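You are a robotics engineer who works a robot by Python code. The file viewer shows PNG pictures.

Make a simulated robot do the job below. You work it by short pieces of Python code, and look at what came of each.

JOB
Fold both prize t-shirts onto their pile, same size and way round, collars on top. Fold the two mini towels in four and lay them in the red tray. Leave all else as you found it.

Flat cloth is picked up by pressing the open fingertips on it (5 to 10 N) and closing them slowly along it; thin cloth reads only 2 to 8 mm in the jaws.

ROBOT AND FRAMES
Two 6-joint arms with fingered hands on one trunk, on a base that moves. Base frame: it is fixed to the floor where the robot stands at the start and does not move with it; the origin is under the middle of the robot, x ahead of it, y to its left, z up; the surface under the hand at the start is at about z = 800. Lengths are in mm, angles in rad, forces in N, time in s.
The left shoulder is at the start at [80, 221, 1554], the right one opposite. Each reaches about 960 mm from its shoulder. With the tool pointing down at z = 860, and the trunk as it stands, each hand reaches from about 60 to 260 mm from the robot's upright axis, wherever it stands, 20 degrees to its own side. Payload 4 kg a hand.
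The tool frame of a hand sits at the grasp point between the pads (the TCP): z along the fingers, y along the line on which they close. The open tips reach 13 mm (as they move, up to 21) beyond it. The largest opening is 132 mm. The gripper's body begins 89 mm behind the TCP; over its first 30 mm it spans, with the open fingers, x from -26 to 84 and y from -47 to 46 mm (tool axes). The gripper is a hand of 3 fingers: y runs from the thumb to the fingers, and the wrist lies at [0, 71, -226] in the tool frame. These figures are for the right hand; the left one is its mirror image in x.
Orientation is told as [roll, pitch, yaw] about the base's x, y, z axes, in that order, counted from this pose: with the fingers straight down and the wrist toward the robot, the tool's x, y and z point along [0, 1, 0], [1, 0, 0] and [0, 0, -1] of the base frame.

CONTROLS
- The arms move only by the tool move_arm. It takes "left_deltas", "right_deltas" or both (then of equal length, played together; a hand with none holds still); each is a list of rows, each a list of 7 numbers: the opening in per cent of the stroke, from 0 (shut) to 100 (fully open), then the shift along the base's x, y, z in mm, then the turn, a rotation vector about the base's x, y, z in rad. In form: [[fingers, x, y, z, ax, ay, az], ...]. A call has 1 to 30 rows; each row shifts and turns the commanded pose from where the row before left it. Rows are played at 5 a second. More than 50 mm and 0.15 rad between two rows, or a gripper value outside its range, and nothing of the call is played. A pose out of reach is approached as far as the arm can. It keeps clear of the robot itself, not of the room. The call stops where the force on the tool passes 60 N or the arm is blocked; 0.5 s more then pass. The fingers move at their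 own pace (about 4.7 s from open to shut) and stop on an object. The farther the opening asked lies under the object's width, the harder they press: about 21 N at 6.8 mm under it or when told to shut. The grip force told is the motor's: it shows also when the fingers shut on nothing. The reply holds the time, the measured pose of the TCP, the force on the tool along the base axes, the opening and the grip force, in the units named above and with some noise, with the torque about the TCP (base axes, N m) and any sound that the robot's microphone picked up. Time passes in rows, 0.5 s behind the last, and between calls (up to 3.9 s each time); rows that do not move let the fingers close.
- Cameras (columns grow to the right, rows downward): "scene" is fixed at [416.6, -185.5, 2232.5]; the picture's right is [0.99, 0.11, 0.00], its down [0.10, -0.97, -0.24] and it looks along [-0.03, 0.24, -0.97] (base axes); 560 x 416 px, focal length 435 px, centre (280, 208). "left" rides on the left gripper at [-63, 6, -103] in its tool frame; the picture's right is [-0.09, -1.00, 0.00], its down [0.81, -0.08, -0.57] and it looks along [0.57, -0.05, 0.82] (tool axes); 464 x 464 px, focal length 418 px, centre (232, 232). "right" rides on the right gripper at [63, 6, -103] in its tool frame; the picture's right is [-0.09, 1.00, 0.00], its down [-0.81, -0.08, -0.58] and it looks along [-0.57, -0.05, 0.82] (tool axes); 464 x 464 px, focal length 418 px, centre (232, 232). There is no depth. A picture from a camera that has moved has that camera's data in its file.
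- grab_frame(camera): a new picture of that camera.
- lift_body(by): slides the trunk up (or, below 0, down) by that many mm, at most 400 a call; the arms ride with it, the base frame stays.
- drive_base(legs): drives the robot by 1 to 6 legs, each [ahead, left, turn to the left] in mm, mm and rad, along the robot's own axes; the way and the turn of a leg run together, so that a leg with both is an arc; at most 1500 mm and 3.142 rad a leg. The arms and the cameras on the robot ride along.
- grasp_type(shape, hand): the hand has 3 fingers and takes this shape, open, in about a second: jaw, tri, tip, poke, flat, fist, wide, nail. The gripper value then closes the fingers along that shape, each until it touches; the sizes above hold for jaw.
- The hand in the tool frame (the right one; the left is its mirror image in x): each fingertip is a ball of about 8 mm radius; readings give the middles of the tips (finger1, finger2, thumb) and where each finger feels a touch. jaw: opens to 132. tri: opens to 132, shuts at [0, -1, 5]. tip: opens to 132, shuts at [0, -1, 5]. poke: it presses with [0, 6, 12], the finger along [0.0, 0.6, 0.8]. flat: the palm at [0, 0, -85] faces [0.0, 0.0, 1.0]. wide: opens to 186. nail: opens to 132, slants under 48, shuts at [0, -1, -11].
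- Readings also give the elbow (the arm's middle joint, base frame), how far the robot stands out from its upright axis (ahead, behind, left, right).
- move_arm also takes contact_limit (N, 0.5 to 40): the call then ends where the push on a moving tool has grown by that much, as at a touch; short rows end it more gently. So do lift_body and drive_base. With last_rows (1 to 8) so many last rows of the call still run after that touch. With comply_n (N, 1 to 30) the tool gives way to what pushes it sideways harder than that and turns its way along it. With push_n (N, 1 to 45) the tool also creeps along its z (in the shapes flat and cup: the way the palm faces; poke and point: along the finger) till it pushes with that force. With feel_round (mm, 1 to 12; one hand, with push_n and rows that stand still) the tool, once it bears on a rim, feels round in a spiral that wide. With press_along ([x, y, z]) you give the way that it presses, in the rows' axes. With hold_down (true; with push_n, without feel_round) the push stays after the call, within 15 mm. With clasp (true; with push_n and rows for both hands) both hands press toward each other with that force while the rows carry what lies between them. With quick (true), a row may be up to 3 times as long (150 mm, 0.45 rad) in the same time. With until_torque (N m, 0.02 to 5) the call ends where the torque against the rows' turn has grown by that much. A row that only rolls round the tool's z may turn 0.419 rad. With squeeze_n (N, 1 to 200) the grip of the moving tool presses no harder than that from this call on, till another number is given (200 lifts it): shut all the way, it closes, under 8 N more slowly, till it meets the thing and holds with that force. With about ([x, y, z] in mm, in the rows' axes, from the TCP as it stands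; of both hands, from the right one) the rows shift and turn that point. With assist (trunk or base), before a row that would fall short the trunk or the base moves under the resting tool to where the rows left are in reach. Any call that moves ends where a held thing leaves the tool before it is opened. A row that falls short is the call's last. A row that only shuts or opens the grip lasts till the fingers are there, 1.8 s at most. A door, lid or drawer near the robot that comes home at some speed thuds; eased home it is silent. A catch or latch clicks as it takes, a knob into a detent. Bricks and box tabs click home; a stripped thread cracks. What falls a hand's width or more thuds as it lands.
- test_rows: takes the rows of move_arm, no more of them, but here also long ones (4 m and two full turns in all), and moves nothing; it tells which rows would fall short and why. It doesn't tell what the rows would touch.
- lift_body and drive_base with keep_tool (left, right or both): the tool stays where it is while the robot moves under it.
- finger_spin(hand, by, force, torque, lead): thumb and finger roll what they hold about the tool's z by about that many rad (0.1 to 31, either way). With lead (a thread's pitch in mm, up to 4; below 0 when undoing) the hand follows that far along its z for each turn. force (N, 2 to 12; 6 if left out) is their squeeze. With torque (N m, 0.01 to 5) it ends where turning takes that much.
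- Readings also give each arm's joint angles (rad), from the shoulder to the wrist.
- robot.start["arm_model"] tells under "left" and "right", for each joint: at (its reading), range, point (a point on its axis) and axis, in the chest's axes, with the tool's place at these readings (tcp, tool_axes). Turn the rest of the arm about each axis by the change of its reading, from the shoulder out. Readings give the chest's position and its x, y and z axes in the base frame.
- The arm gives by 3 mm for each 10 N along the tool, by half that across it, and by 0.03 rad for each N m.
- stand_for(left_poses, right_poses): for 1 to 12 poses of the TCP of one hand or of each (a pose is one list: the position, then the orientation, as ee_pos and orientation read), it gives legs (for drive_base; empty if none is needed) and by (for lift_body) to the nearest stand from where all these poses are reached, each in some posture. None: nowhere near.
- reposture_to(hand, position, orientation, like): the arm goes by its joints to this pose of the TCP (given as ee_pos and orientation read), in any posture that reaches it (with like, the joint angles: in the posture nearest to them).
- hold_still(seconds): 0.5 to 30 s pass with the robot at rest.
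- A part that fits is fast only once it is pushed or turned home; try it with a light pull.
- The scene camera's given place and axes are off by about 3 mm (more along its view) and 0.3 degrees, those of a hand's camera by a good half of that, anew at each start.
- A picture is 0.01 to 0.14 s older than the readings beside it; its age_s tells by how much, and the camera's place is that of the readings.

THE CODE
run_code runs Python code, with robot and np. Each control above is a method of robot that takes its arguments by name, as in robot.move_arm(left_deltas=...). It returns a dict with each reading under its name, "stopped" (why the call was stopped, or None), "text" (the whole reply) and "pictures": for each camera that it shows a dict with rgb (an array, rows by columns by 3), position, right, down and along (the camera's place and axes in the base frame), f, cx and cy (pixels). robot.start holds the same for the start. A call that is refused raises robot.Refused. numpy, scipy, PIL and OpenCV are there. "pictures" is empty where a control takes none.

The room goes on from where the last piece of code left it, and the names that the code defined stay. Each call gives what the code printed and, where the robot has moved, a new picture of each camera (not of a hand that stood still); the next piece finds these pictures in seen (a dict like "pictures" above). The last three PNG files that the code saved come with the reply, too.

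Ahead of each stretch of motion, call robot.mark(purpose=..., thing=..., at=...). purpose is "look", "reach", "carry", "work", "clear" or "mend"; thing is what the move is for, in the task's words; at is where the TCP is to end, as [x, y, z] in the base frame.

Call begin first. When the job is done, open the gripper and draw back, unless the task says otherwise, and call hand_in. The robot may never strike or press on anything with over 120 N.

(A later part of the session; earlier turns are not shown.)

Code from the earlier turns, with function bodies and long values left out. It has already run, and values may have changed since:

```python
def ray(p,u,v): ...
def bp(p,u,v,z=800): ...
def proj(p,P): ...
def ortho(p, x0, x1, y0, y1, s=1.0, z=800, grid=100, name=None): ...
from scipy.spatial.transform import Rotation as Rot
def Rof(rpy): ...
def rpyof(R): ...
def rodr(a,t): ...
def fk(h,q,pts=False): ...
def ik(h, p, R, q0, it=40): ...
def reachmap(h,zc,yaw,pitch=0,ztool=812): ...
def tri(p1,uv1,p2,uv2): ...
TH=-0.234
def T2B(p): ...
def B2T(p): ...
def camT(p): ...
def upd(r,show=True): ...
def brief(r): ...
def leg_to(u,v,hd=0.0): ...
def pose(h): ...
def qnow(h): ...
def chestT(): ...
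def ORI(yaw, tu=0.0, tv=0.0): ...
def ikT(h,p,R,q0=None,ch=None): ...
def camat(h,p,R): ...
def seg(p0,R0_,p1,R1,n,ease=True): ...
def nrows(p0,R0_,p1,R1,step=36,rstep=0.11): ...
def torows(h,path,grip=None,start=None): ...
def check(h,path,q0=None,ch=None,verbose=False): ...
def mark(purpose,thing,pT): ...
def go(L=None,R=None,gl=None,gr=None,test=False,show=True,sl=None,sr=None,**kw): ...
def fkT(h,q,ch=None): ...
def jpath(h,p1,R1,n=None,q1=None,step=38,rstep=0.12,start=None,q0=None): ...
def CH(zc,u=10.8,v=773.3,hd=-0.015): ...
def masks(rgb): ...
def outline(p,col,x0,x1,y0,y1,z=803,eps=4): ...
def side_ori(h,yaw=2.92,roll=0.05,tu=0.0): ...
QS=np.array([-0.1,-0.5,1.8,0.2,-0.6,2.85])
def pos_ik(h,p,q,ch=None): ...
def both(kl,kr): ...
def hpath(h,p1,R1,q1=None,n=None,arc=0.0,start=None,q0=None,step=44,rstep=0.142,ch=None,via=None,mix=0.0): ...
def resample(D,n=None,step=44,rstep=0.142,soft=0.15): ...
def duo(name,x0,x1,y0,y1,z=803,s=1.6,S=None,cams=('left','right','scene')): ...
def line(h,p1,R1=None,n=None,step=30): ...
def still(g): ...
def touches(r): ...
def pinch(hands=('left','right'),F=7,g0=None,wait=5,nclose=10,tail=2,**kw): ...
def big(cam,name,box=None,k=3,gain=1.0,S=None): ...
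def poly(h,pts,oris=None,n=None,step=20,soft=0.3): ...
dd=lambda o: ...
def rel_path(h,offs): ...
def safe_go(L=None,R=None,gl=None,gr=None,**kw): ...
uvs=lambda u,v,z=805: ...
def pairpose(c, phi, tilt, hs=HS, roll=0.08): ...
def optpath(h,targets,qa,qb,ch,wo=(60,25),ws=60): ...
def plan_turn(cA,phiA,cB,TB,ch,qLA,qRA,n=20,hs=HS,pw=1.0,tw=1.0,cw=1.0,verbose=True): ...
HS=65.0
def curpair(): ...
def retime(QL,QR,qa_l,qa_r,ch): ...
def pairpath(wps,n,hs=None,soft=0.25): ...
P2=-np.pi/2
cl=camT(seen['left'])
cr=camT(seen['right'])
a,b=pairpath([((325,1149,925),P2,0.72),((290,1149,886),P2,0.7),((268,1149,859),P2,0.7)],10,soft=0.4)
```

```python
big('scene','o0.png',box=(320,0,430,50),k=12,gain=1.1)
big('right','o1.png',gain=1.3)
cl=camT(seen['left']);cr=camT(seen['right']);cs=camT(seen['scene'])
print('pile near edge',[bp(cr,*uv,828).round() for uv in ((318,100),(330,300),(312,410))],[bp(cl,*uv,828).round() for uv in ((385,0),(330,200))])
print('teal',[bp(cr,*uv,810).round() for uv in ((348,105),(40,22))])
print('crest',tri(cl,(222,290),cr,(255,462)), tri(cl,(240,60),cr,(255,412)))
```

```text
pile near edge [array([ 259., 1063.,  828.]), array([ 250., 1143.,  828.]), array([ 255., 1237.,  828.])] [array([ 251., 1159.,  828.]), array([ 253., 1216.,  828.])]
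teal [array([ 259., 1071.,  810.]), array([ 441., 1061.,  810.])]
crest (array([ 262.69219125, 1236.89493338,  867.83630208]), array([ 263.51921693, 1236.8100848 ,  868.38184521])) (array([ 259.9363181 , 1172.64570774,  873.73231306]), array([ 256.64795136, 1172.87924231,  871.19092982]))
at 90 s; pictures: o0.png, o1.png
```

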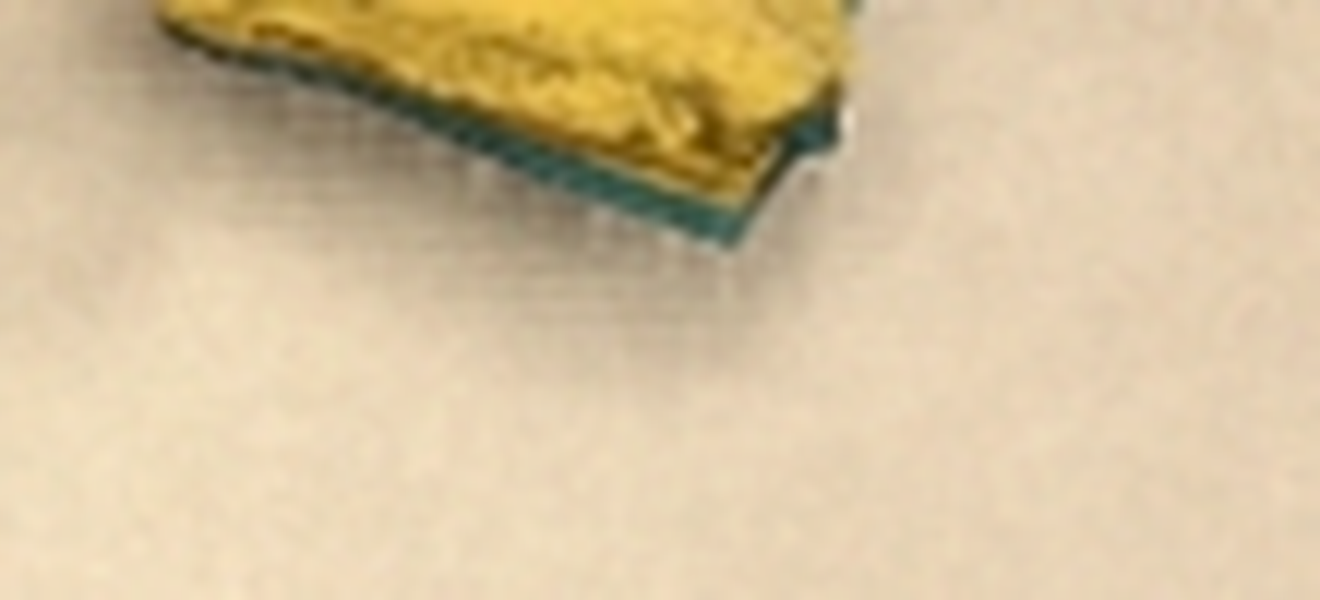

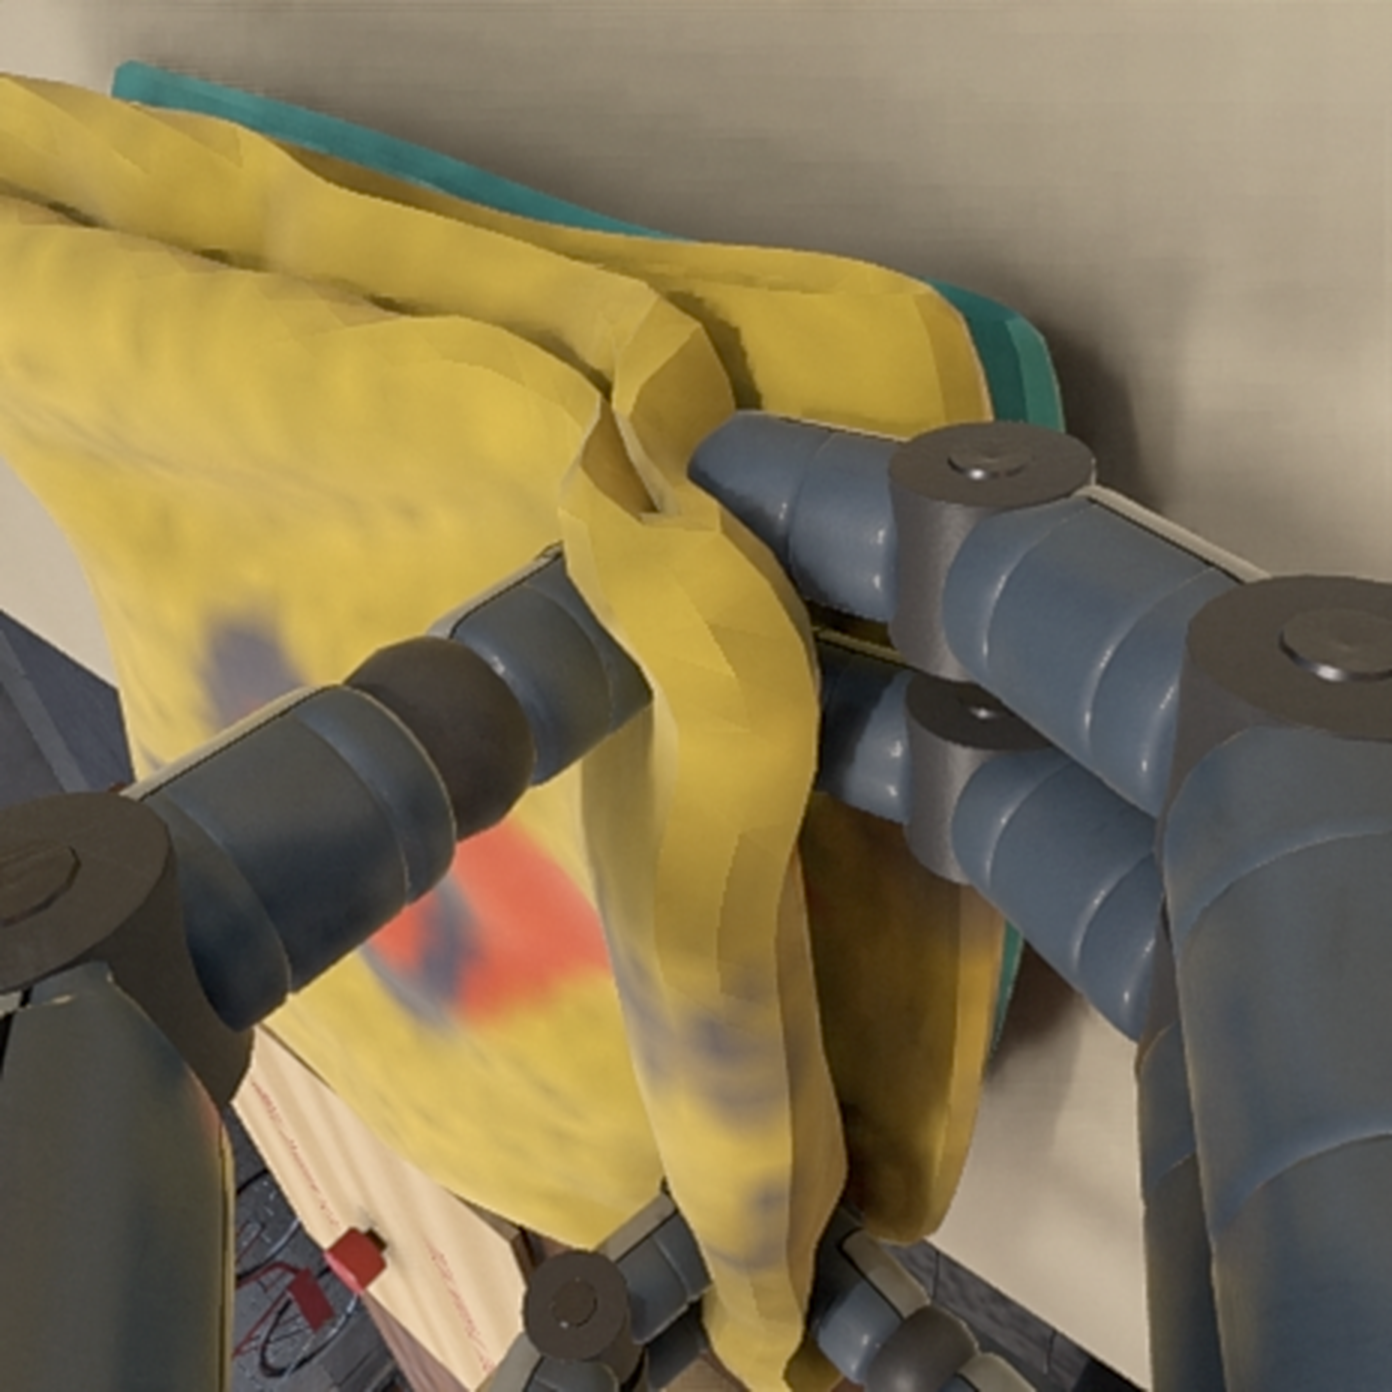

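```python
offs=[(-2,0,0),(-4,0,1),(-6,0,2),(-9,0,3),(-14,0,5),(-28,0,11),(-45,0,26),(-58,0,52),(-68,0,82),(-74,0,104)]
gs=[15,21,27,32,34,34,34,34,34,34]
mark('clear','yellow t-shirt on the pile',pose('left')[0]+offs[-1])
r=safe_go(rel_path('left',offs),rel_path('right',offs),gs,gs)
```

```text
left (np.True_, np.float64(0.365), np.float64(0.11))
right (np.True_, np.float64(0.665), np.float64(0.14))
t 93.0 stopped: None
  left T [ 193.8 1214.6  964.2] rpyT [-0.085 -0.703  0.004] F [ 0.6 -0.7 -1.9] gap 44.8 grip 0.1 q [0.162, -0.426, 0.0, 2.063, 0.066, -1.642, -0.192]
  right T [ 193.7 1083.7  963.6] rpyT [-0.08   0.702  3.14 ] F [-0.4  0.4 -0.4] gap 44.8 grip 0.1 q [-1.213, -0.11, 0.0, 1.534, 1.686, 1.119, 1.717]
  base T [-205.5  980. ] head -0.016 chest [31.2, 1002.2, 1554.2]
at 93 s; pictures: scene, right, left
```

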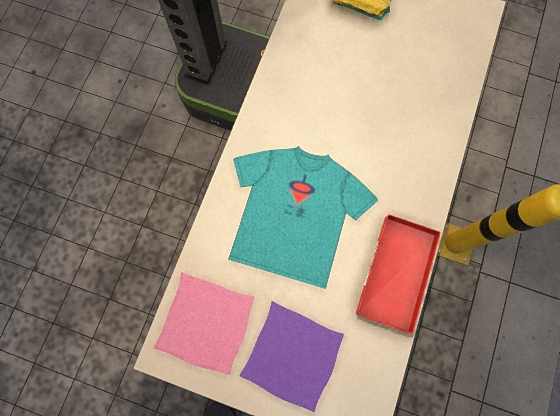

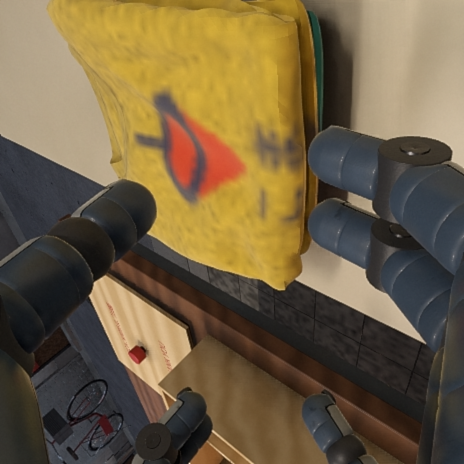

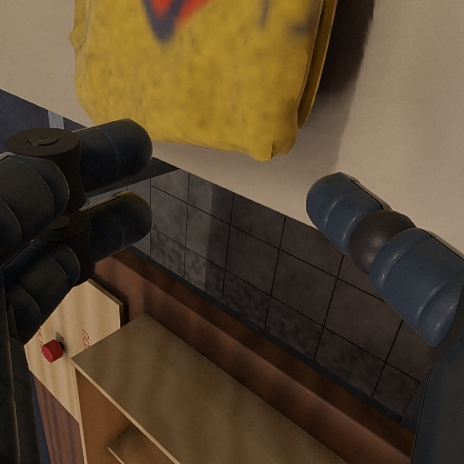

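```python
S9=dict(seen);cl=camT(S9['left']);cr=camT(S9['right']);cs=camT(S9['scene'])
print('corner near-left',tri(cl,(265,160),cr,(284,289)))
print('ring left end',tri(cl,(164,40),cr,(192,202)))
print('text',tri(cl,(263,25),cr,(262,217)))
print('neck L',tri(cl,(70,42),cr,(109,168)))
duo('o0.png',180,540,1000,1320,z=858,s=2.4,cams=('left','right'))
big('right','o1.png',box=(0,0,400,330),gain=1.2)
big('scene','o2.png',box=(320,0,430,50),k=12,gain=1.1)
```

```text
corner near-left (array([ 247.43259696, 1238.86316091,  868.70488292]), array([ 244.25199743, 1239.05598192,  866.71786993]))
ring left end (array([ 323.85488745, 1189.82311782,  873.01166201]), array([ 321.7894059 , 1190.05362067,  870.77992797]))
text (array([ 255.84304189, 1174.0306033 ,  873.69050291]), array([ 255.11788773, 1174.09809218,  873.17569208]))
neck L (array([ 448.88490622, 1208.77224723,  856.1648682 ]), array([ 449.26041744, 1208.69343291,  856.76440323]))
at 93 s; pictures: o0.png, o1.png, o2.png
```

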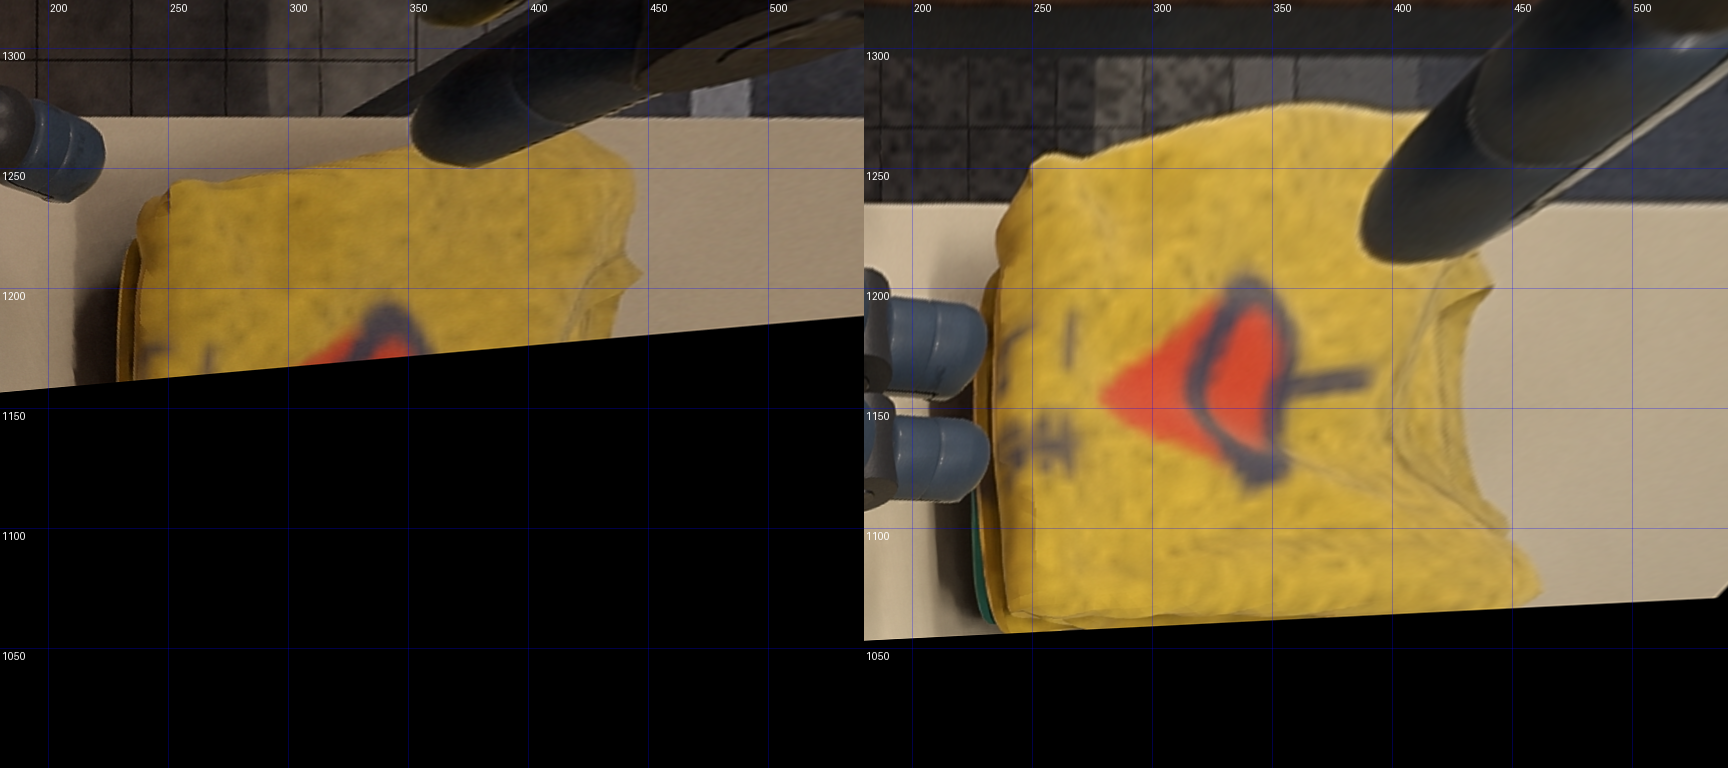

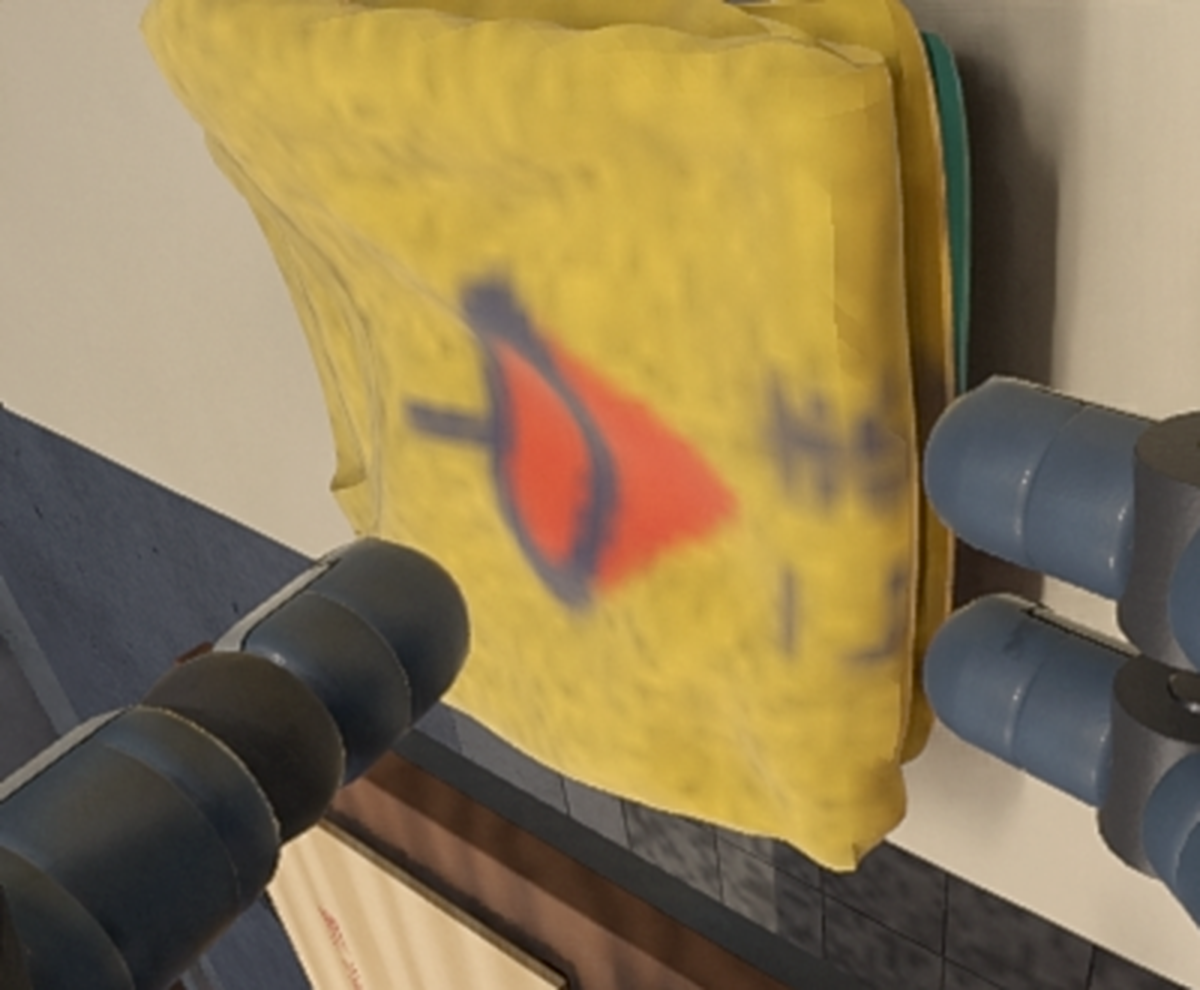

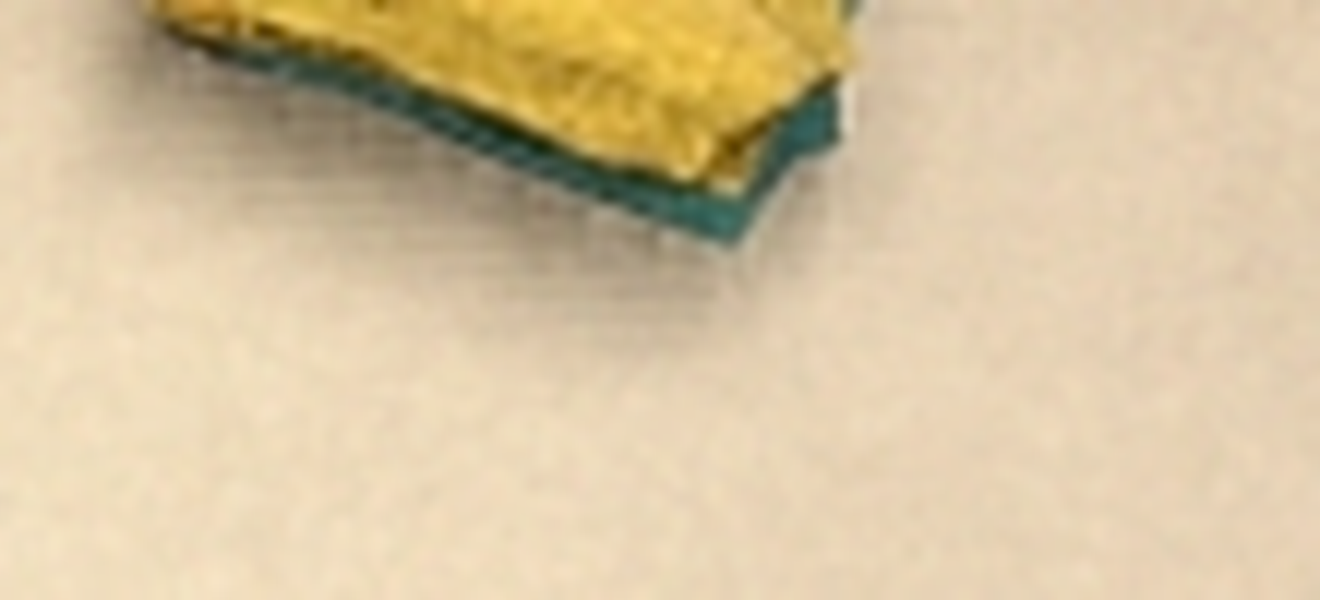

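```python
mark('reach','teal t-shirt',[294,419,895])
r=upd(robot.drive_base(legs=[leg_to(0,231,0.04)]))
HD=r['robot x, y, heading'][2]-TH
def so(h,yaw=2.88,roll=0.05,tu=0.0): return Rot.from_euler('z',HD).as_matrix()@side_ori(h,yaw,roll,tu)
ch=chestT()
pL=np.array([294,419,895.]);pR=np.array([312,63,895.])
qa_l=ikT('left',*pose('left'))[0];qa_r=ikT('right',*pose('right'))[0]
qb_l=ikT('left',pL,so('left'),QS);qb_r=ikT('right',pR,so('right'),QS);print(qa_l,qb_l,qa_r,qb_r)
a=hpath('left',pL,so('left'),q1=QS,mix=0.3);n=len(a);print(n,check('left',a))
TR=seg(*pose('right'),pR,so('right'),n)
QR=optpath('right',TR,qa_r,qb_r[0],ch,wo=(10,10))
QL=[];q=qa_l
for p,R in a: q=ikT('left',p,R,q)[0];QL.append(q)
a,b=retime(np.array(QL),QR,qa_l,qa_r,ch)
print([round(float(np.linalg.norm(x[4:])),3) for x in torows('left',a)])
print([round(float(np.linalg.norm(x[4:])),3) for x in torows('right',b)])
for (p,R),(p2,R2) in zip(a,b): print(p.round(),rpyof(R).round(2),p2.round(),rpyof(R2).round(2))
t=go(L=a,R=b,test=True)
```

```text
t 97.4 stopped: None
  left T [380.7 485.2 963.6] rpyT [-0.087 -0.703  0.065] F [ 0.4 -0.6 -1.9] gap 44.8 grip 0.1 q [0.161, -0.424, 0.0, 2.061, 0.066, -1.641, -0.192]
  right T [388.3 354.9 963.7] rpyT [-0.08   0.703 -3.082] F [-0.4 -0.1  0.2] gap 44.8 grip 0.0 q [-1.211, -0.11, 0.0, 1.534, 1.686, 1.119, 1.717]
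  base T [  3.7 229.1] head 0.043 chest [52.2, 224.0, 1554.2]
[ 0.16021558 -0.41305877  2.04997902  0.0646677  -1.64561826 -0.19057482] (array([-0.08748248, -0.56909605,  1.95869442,  0.23139026, -0.70680962,
        2.86103046]), np.True_, np.float64(0.14093954297360645)) [-1.20145044 -0.1047825   1.52617433  1.68775262  1.10781108  1.71732936] (array([-0.07453969, -0.56264984,  1.95362096,  0.24480239, -0.71077698,
        2.84449509]), np.True_, np.float64(0.15747490910887452))
23 (np.True_, np.float64(0.141), np.float64(0.17), array([-0.08749245, -0.56909272,  1.95868445,  0.23137585, -0.70680181,
        2.86105143]))
q5 at crossing 0.057 -0.056
[0.114, 0.119, 0.123, 0.127, 0.13, 0.134, 0.137, 0.139, 0.141, 0.142, 0.143, 0.143, 0.143, 0.154, 0.134, 0.132, 0.13, 0.127, 0.124, 0.121, 0.117, 0.113, 0.109]
[0.035, 0.034, 0.034, 0.036, 0.038, 0.04, 0.04, 0.039, 0.037, 0.036, 0.036, 0.038, 0.042, 0.051, 0.05, 0.054, 0.056, 0.058, 0.059, 0.059, 0.059, 0.059, 0.059]
[379. 486. 961.] [-0.1  -0.72  0.18] [386. 348. 962.] [-0.11  0.71 -3.07]
[377. 486. 958.] [-0.11 -0.74  0.31] [384. 339. 960.] [-0.13  0.72 -3.06]
[375. 486. 955.] [-0.14 -0.76  0.45] [382. 329. 958.] [-0.16  0.72 -3.05]
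[372. 486. 952.] [-0.17 -0.77  0.6 ] [379. 318. 955.] [-0.18  0.72 -3.03]
[369. 486. 949.] [-0.21 -0.77  0.75] [375. 306. 952.] [-0.19  0.72 -3.  ]
[365. 486. 946.] [-0.26 -0.76  0.91] [372. 293. 949.] [-0.21  0.72 -2.98]
[361. 485. 943.] [-0.31 -0.75  1.08] [368. 278. 946.] [-0.22  0.71 -2.94]
[357. 484. 940.] [-0.35 -0.72  1.24] [364. 263. 942.] [-0.23  0.69 -2.91]
[352. 482. 936.] [-0.39 -0.69  1.4 ] [360. 247. 938.] [-0.23  0.68 -2.88]
[347. 480. 933.] [-0.42 -0.64  1.55] [356. 231. 935.] [-0.23  0.65 -2.86]
[341. 477. 930.] [-0.44 -0.59  1.69] [352. 215. 931.] [-0.23  0.62 -2.84]
[336. 474. 927.] [-0.44 -0.53  1.83] [347. 198. 927.] [-0.23  0.58 -2.83]
[331. 470. 923.] [-0.44 -0.47  1.95] [343. 182. 923.] [-0.22  0.54 -2.82]
[325. 466. 920.] [-0.42 -0.4   2.08] [338. 164. 919.] [-0.21  0.49 -2.82]
[320. 461. 917.] [-0.39 -0.34  2.19] [335. 149. 915.] [-0.2   0.44 -2.82]
[316. 456. 914.] [-0.36 -0.28  2.29] [331. 135. 912.] [-0.19  0.39 -2.82]
[312. 451. 911.] [-0.32 -0.22  2.39] [327. 122. 909.] [-0.18  0.34 -2.82]
[308. 446. 908.] [-0.27 -0.17  2.49] [324. 109. 906.] [-0.16  0.28 -2.82]
[304. 440. 905.] [-0.21 -0.12  2.58] [321.  98. 903.] [-0.14  0.23 -2.83]
[301. 435. 903.] [-0.15 -0.08  2.67] [318.  87. 901.] [-0.12  0.17 -2.83]
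[299. 430. 900.] [-0.09 -0.04  2.76] [316.  78. 898.] [-0.1   0.12 -2.83]
[296. 424. 897.] [-0.02 -0.01  2.84] [314.  70. 897.] [-0.08  0.07 -2.84]
[294. 419. 895.] [0.05 0.01 2.92] [312.  63. 895.] [-0.05  0.01 -2.84]
every row is in reach
left fingertips at the last pose, as now bent (base frame): [[362.0, 361.0, 889.0], [351.0, 340.0, 890.0], [412.0, 324.0, 891.0]]
right fingertips at the last pose, as now bent (base frame): [[289.0, -26.0, 888.0], [287.0, -2.0, 890.0], [350.0, -10.0, 891.0]]
at 97 s; pictures: scene, right, left
```

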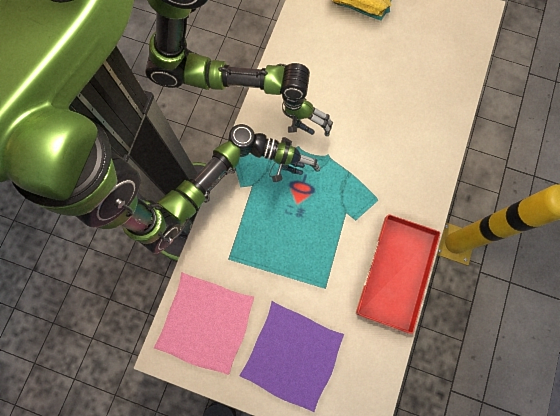

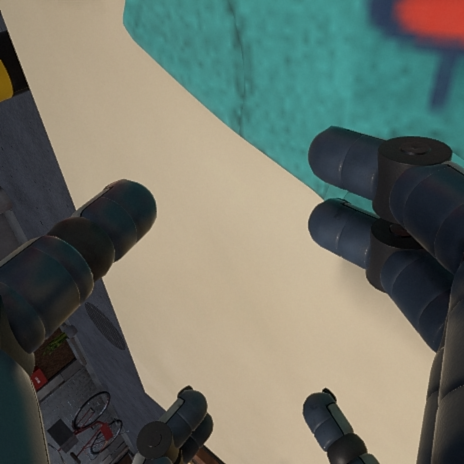

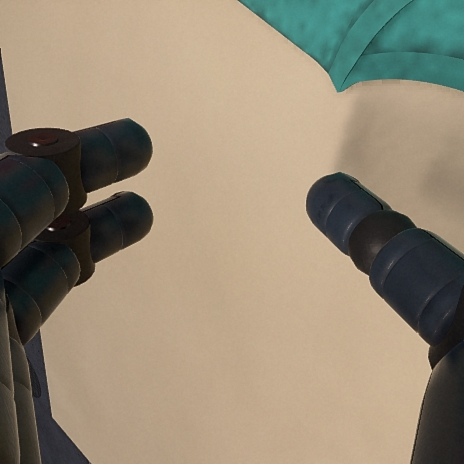

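```python
a=resample([pose('left')]+a,n=len(b))
print(max(float(np.linalg.norm(x[4:])) for x in torows('left',a)))
r=safe_go(a,b)
def grabs(cams=('left','right','scene')):
    return {c:robot.grab_frame(camera=c)['pictures'][c] for c in cams}
G=grabs(('left','right'))
duo('o0.png',100,560,0,520,s=2,cams=('left','right'),S=G)
```

```text
0.14150416862247125
left (np.True_, np.float64(0.141), np.float64(0.17))
right (np.True_, np.float64(0.158), np.float64(0.11))
t 103.4 stopped: None
  left T [294.7 418.3 894.4] rpyT [0.044 0.01  2.923] F [-0.5 -0.1  0. ] gap 44.8 grip 0.0 q [-0.089, -0.576, 0.0, 1.962, 0.229, -0.702, 2.862]
  right T [312.6  62.  894.4] rpyT [-0.051  0.014 -2.841] F [0.1 0.2 0.4] gap 44.8 grip 0.1 q [-0.079, -0.572, 0.0, 1.96, 0.241, -0.702, 2.854]
  base T [  3.7 228.9] head 0.043 chest [51.3, 221.0, 1554.2]
at 103 s; pictures: scene, right, left, o0.png
```

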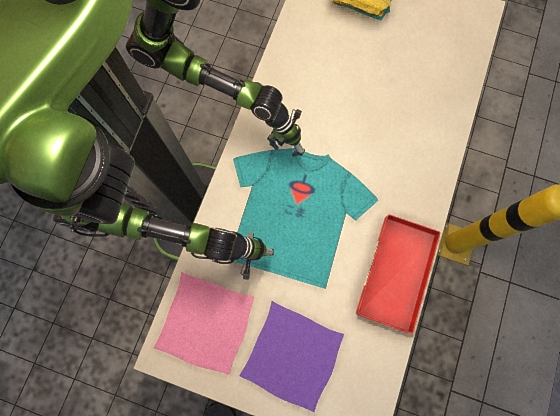

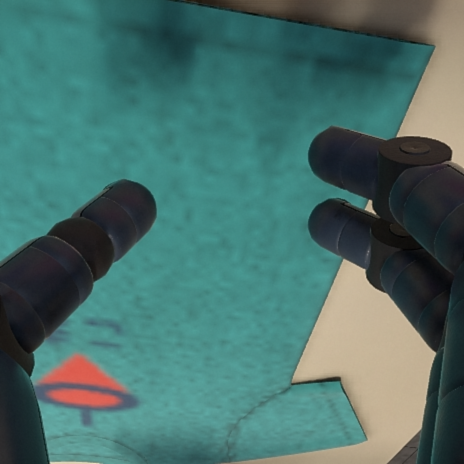

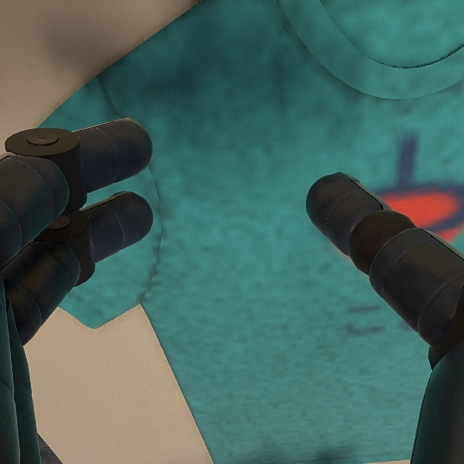

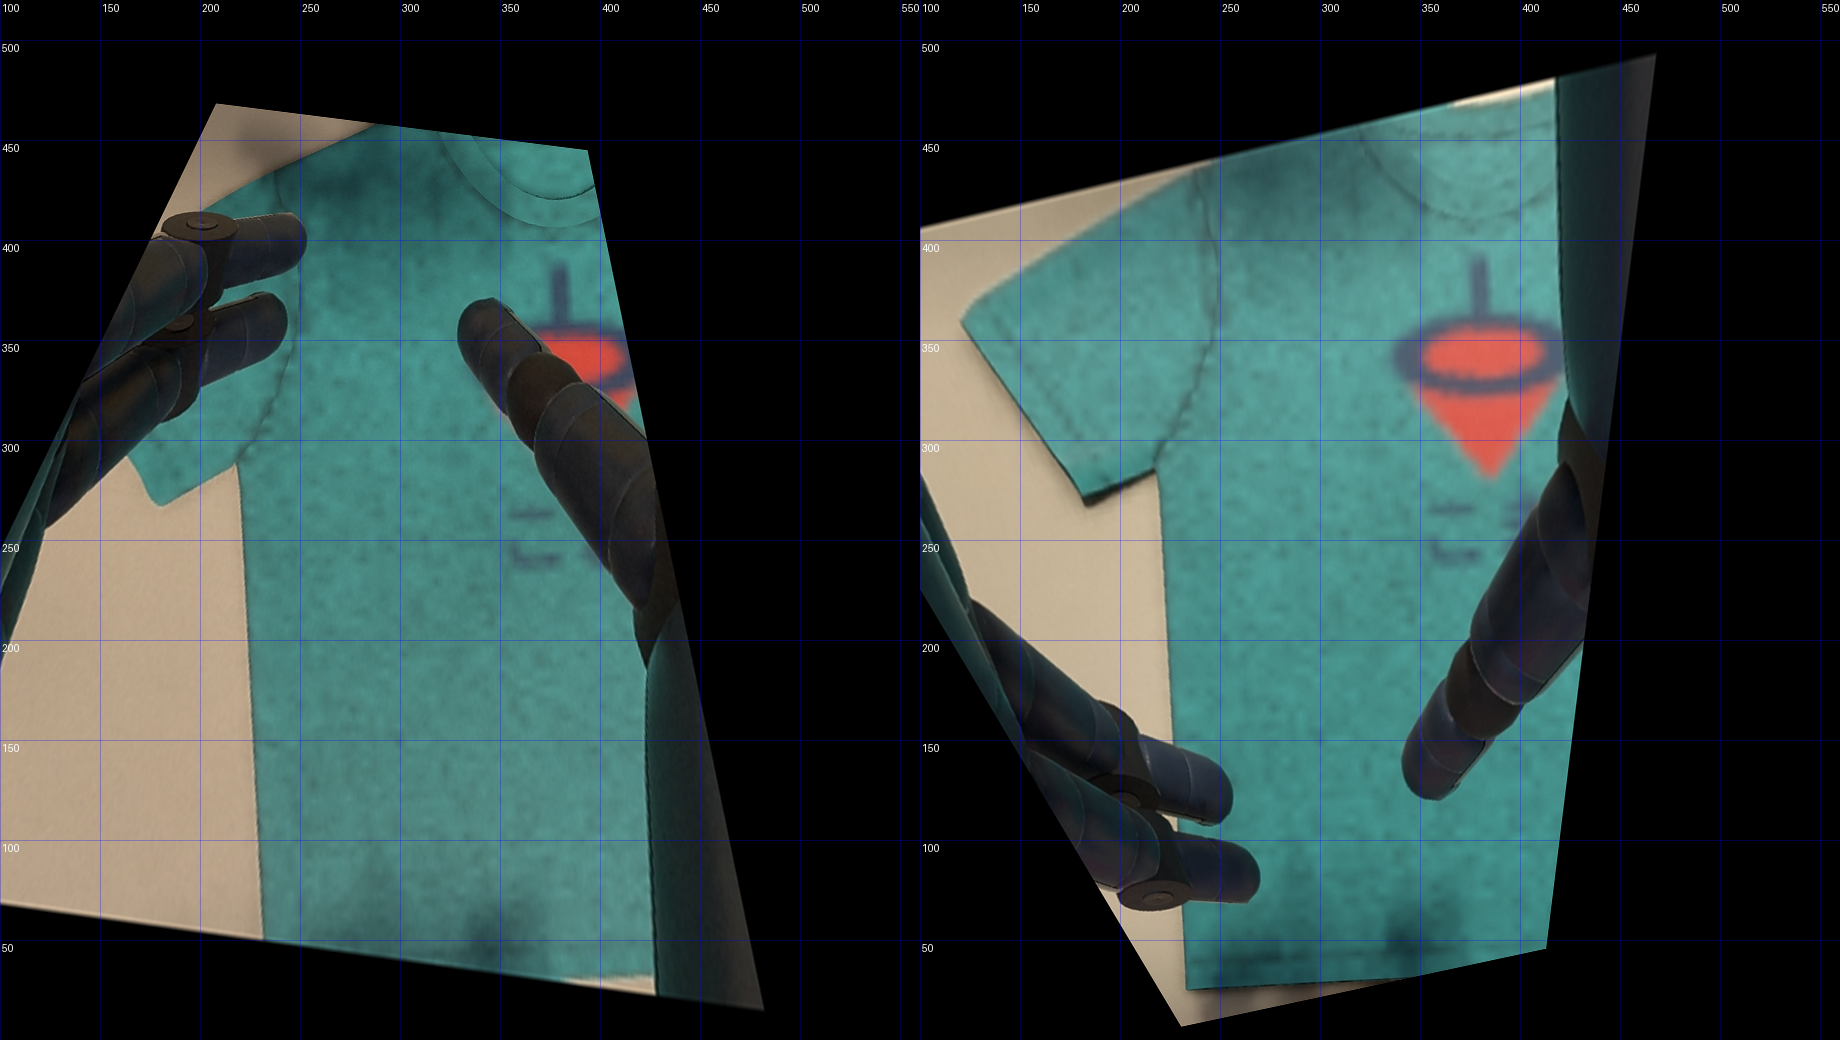

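```python
gL=np.array([290,420,820.]);gR=np.array([310,58,820.])
mark('reach','teal t-shirt, near fold line',gL)
r=safe_go(line('left',gL,so('left',2.9),4),line('right',gR,so('right',2.9),4))
r=pinch(wait=4,nclose=9,tail=1)
assert min(r['left_finger_gap'],r['right_finger_gap'])>6.5
pl0=pose('left')[0];pr0=pose('right')[0]
dd=lambda o: np.array([o[0],0.05*o[0],o[2]])
def fold_rows(off,yaws,n,tus=None,soft=0.25):
    tus=[0]*len(off) if tus is None else tus
    return (poly('left',[pl0+dd(o) for o in off],[so('left',y,0.05,t) for y,t in zip(yaws,tus)],n=n,soft=soft),
            poly('right',[pr0+dd(o) for o in off],[so('right',y,0.05,t) for y,t in zip(yaws,tus)],n=n,soft=soft))
a,b=fold_rows([(0,0,12),(8,0,40),(25,0,80),(60,0,125),(110,0,165),(160,0,190)],[2.9,2.89,2.87,2.85,2.83,2.82],13)
mark('work','teal t-shirt, fold near side under',a[-1][0])
r=safe_go(a,b)
```

```text
left (np.True_, np.float64(0.157), np.float64(0.08))
right (np.True_, np.float64(0.159), np.float64(0.08))
t 104.9 stopped: None
  left T [290.2 419.6 820.5] rpyT [0.052 0.012 2.943] F [-0.3 -0.4 -0.4] gap 44.8 grip 0.2 q [-0.077, -0.513, 0.0, 1.698, 0.309, -0.506, 2.775]
  right T [310.6  57.7 820.1] rpyT [-0.051  0.016 -2.85 ] F [0.3 0.1 1. ] gap 44.8 grip 0.0 q [-0.058, -0.503, 0.0, 1.691, 0.337, -0.513, 2.731]
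  base T [  3.7 228.9] head 0.043 chest [51.4, 221.0, 1554.2]
t 111.0 stopped: None
  left T [290.6 419.  813.1] rpyT [0.051 0.016 2.943] F [-0.8  0.3  7.2] gap 10.4 grip 21.2 q [-0.084, -0.501, 0.0, 1.665, 0.312, -0.482, 2.773]
  right T [310.5  58.1 813.2] rpyT [-0.047  0.014 -2.859] F [-0.8  0.4  6.7] gap 7.4 grip 21.2 q [-0.068, -0.492, 0.0, 1.662, 0.319, -0.49, 2.758]
  base T [  3.7 228.9] head 0.043 chest [50.1, 221.3, 1554.3]
    left_fingertips: [[-11.6, 8.2, 3.2], [12.2, 8.1, 3.1], [-0.4, -9.1, 1.3]]
    right_fingertips: [[11.1, 6.6, 1.7], [-12.0, 7.2, 3.0], [0.0, -7.5, 1.2]]
left (np.True_, np.float64(0.167), np.float64(0.07))
right (np.True_, np.float64(0.166), np.float64(0.07))
t 114.4 stopped: None
  left T [ 450.3  426.7 1000.7] rpyT [0.049 0.016 2.864] F [ 0.1 -0.6 -0.9] gap 10.0 grip 20.9 q [-0.023, -0.178, 0.0, 1.995, 0.253, -1.145, 2.836]
  right T [ 470.7   65.9 1000.7] rpyT [-0.049  0.016 -2.77 ] F [-0.6  0.6  0.1] gap 7.0 grip 21.2 q [-0.016, -0.164, 0.0, 1.983, 0.262, -1.15, 2.822]
  base T [  3.7 228.9] head 0.043 chest [52.4, 220.8, 1554.2]
at 114 s; pictures: scene, right, left
```

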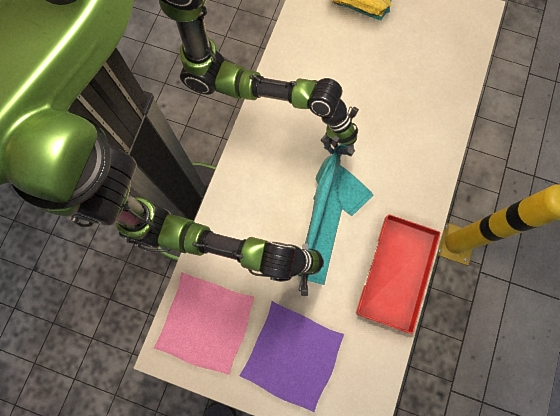

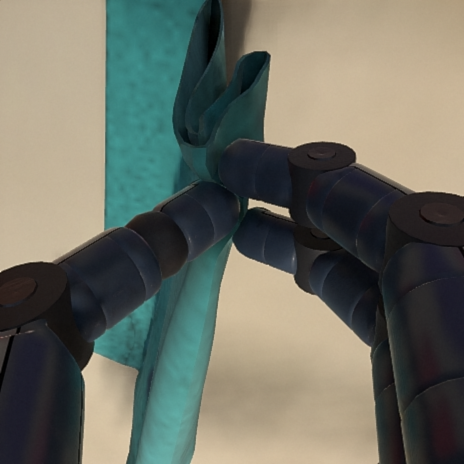

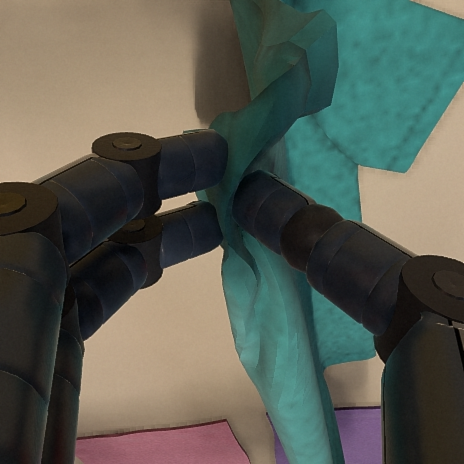

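```python
a,b=fold_rows([(130,0,168),(30,0,74),(-10,0,40),(-46,0,11)],[2.82,2.86,2.87,2.88],17,soft=0.3)
mark('work','teal t-shirt, fold near side under',a[-1][0])
r=safe_go(a,b)
```

```text
left (np.True_, np.float64(0.174), np.float64(0.05))
right (np.True_, np.float64(0.18), np.float64(0.05))
t 118.7 stopped: None
  left T [244.2 416.9 824.4] rpyT [0.049 0.014 2.918] F [ 0.  -0.6 -0.2] gap 10.0 grip 21.1 q [-0.108, -0.621, 0.0, 1.758, 0.325, -0.456, 2.759]
  right T [263.5  55.5 824.3] rpyT [-0.049  0.011 -2.838] F [0.4 0.6 1.2] gap 7.0 grip 21.4 q [-0.079, -0.613, 0.0, 1.754, 0.347, -0.471, 2.721]
  base T [  3.7 228.9] head 0.043 chest [50.8, 221.2, 1554.2]
at 119 s; pictures: scene, right, left
```

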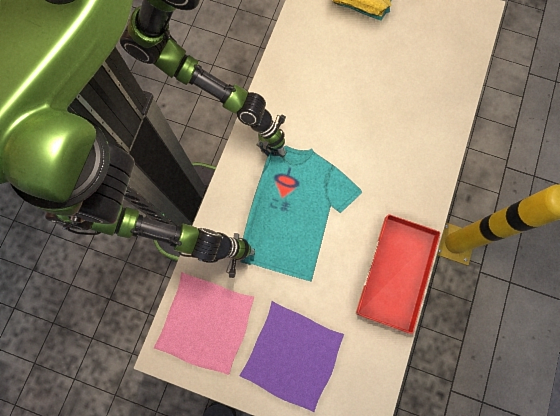

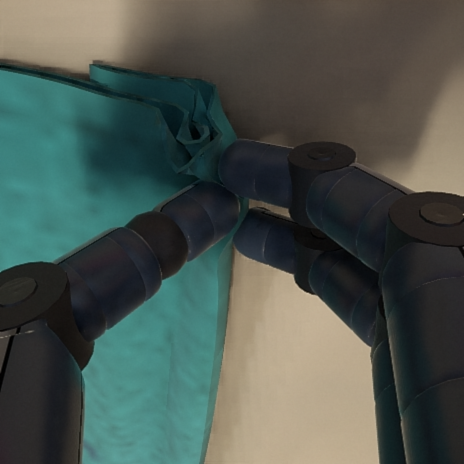

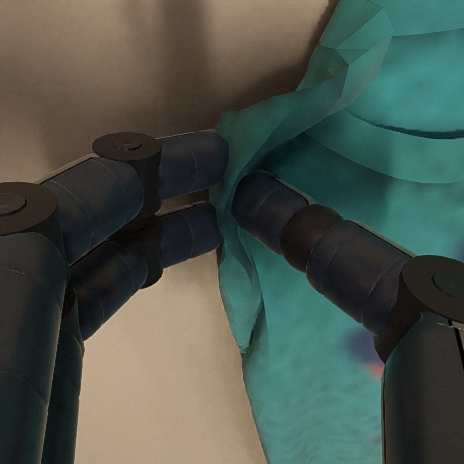

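```python
offs=[(-1,0,0),(-3,0,0),(-6,0,1),(-8,0,4),(-8,0,16),(-2,0,40)]
gs=[13,18,23,27,31,34]
mark('clear','teal t-shirt, near fold',pose('left')[0]+offs[-1])
r=safe_go(rel_path('left',offs),rel_path('right',offs),gs,gs)
pL=np.array([395,424,895.]);pR=np.array([412,64,895.])
mark('reach','teal t-shirt, far fold line',pL)
a=poly('left',[pose('left')[0]+[35,0,28],pL],[so('left',2.86),so('left',2.88)],n=6,soft=0.3);b=poly('right',[pose('right')[0]+[35,0,28],pR],[so('right',2.86),so('right',2.88)],n=6,soft=0.3)
r=safe_go(a,b)
G=grabs()
duo('o0.png',180,600,0,520,z=805,s=1.5,S=G)
```

```text
left (np.True_, np.float64(0.193), np.float64(0.08))
right (np.True_, np.float64(0.211), np.float64(0.08))
t 120.9 stopped: None
  left T [241.9 417.1 864.2] rpyT [0.05  0.012 2.918] F [-0.5 -0.5 -0.4] gap 44.8 grip 0.0 q [-0.108, -0.677, 0.0, 1.909, 0.274, -0.548, 2.819]
  right T [261.4  55.7 864.6] rpyT [-0.049  0.011 -2.838] F [-0.3 -0.4  0. ] gap 44.4 grip 0.0 q [-0.082, -0.668, 0.0, 1.908, 0.288, -0.562, 2.791]
  base T [  3.7 228.9] head 0.043 chest [50.7, 221.1, 1554.2]
left (np.True_, np.float64(0.171), np.float64(0.08))
right (np.True_, np.float64(0.169), np.float64(0.08))
t 122.8 stopped: None
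  left T [396.3 423.6 894.1] rpyT [0.05  0.009 2.929] F [ 0.  -0.5 -0.2] gap 44.8 grip 0.2 q [-0.047, -0.312, 0.0, 1.799, 0.243, -0.81, 2.843]
  right T [413.6  64.2 894.5] rpyT [-0.049  0.009 -2.834] F [-0.1 -0.1  0.4] gap 44.4 grip 0.0 q [-0.04, -0.311, 0.0, 1.798, 0.251, -0.813, 2.827]
  base T [  3.7 228.9] head 0.043 chest [52.3, 220.8, 1554.2]
at 123 s; pictures: scene, right, left, o0.png
```

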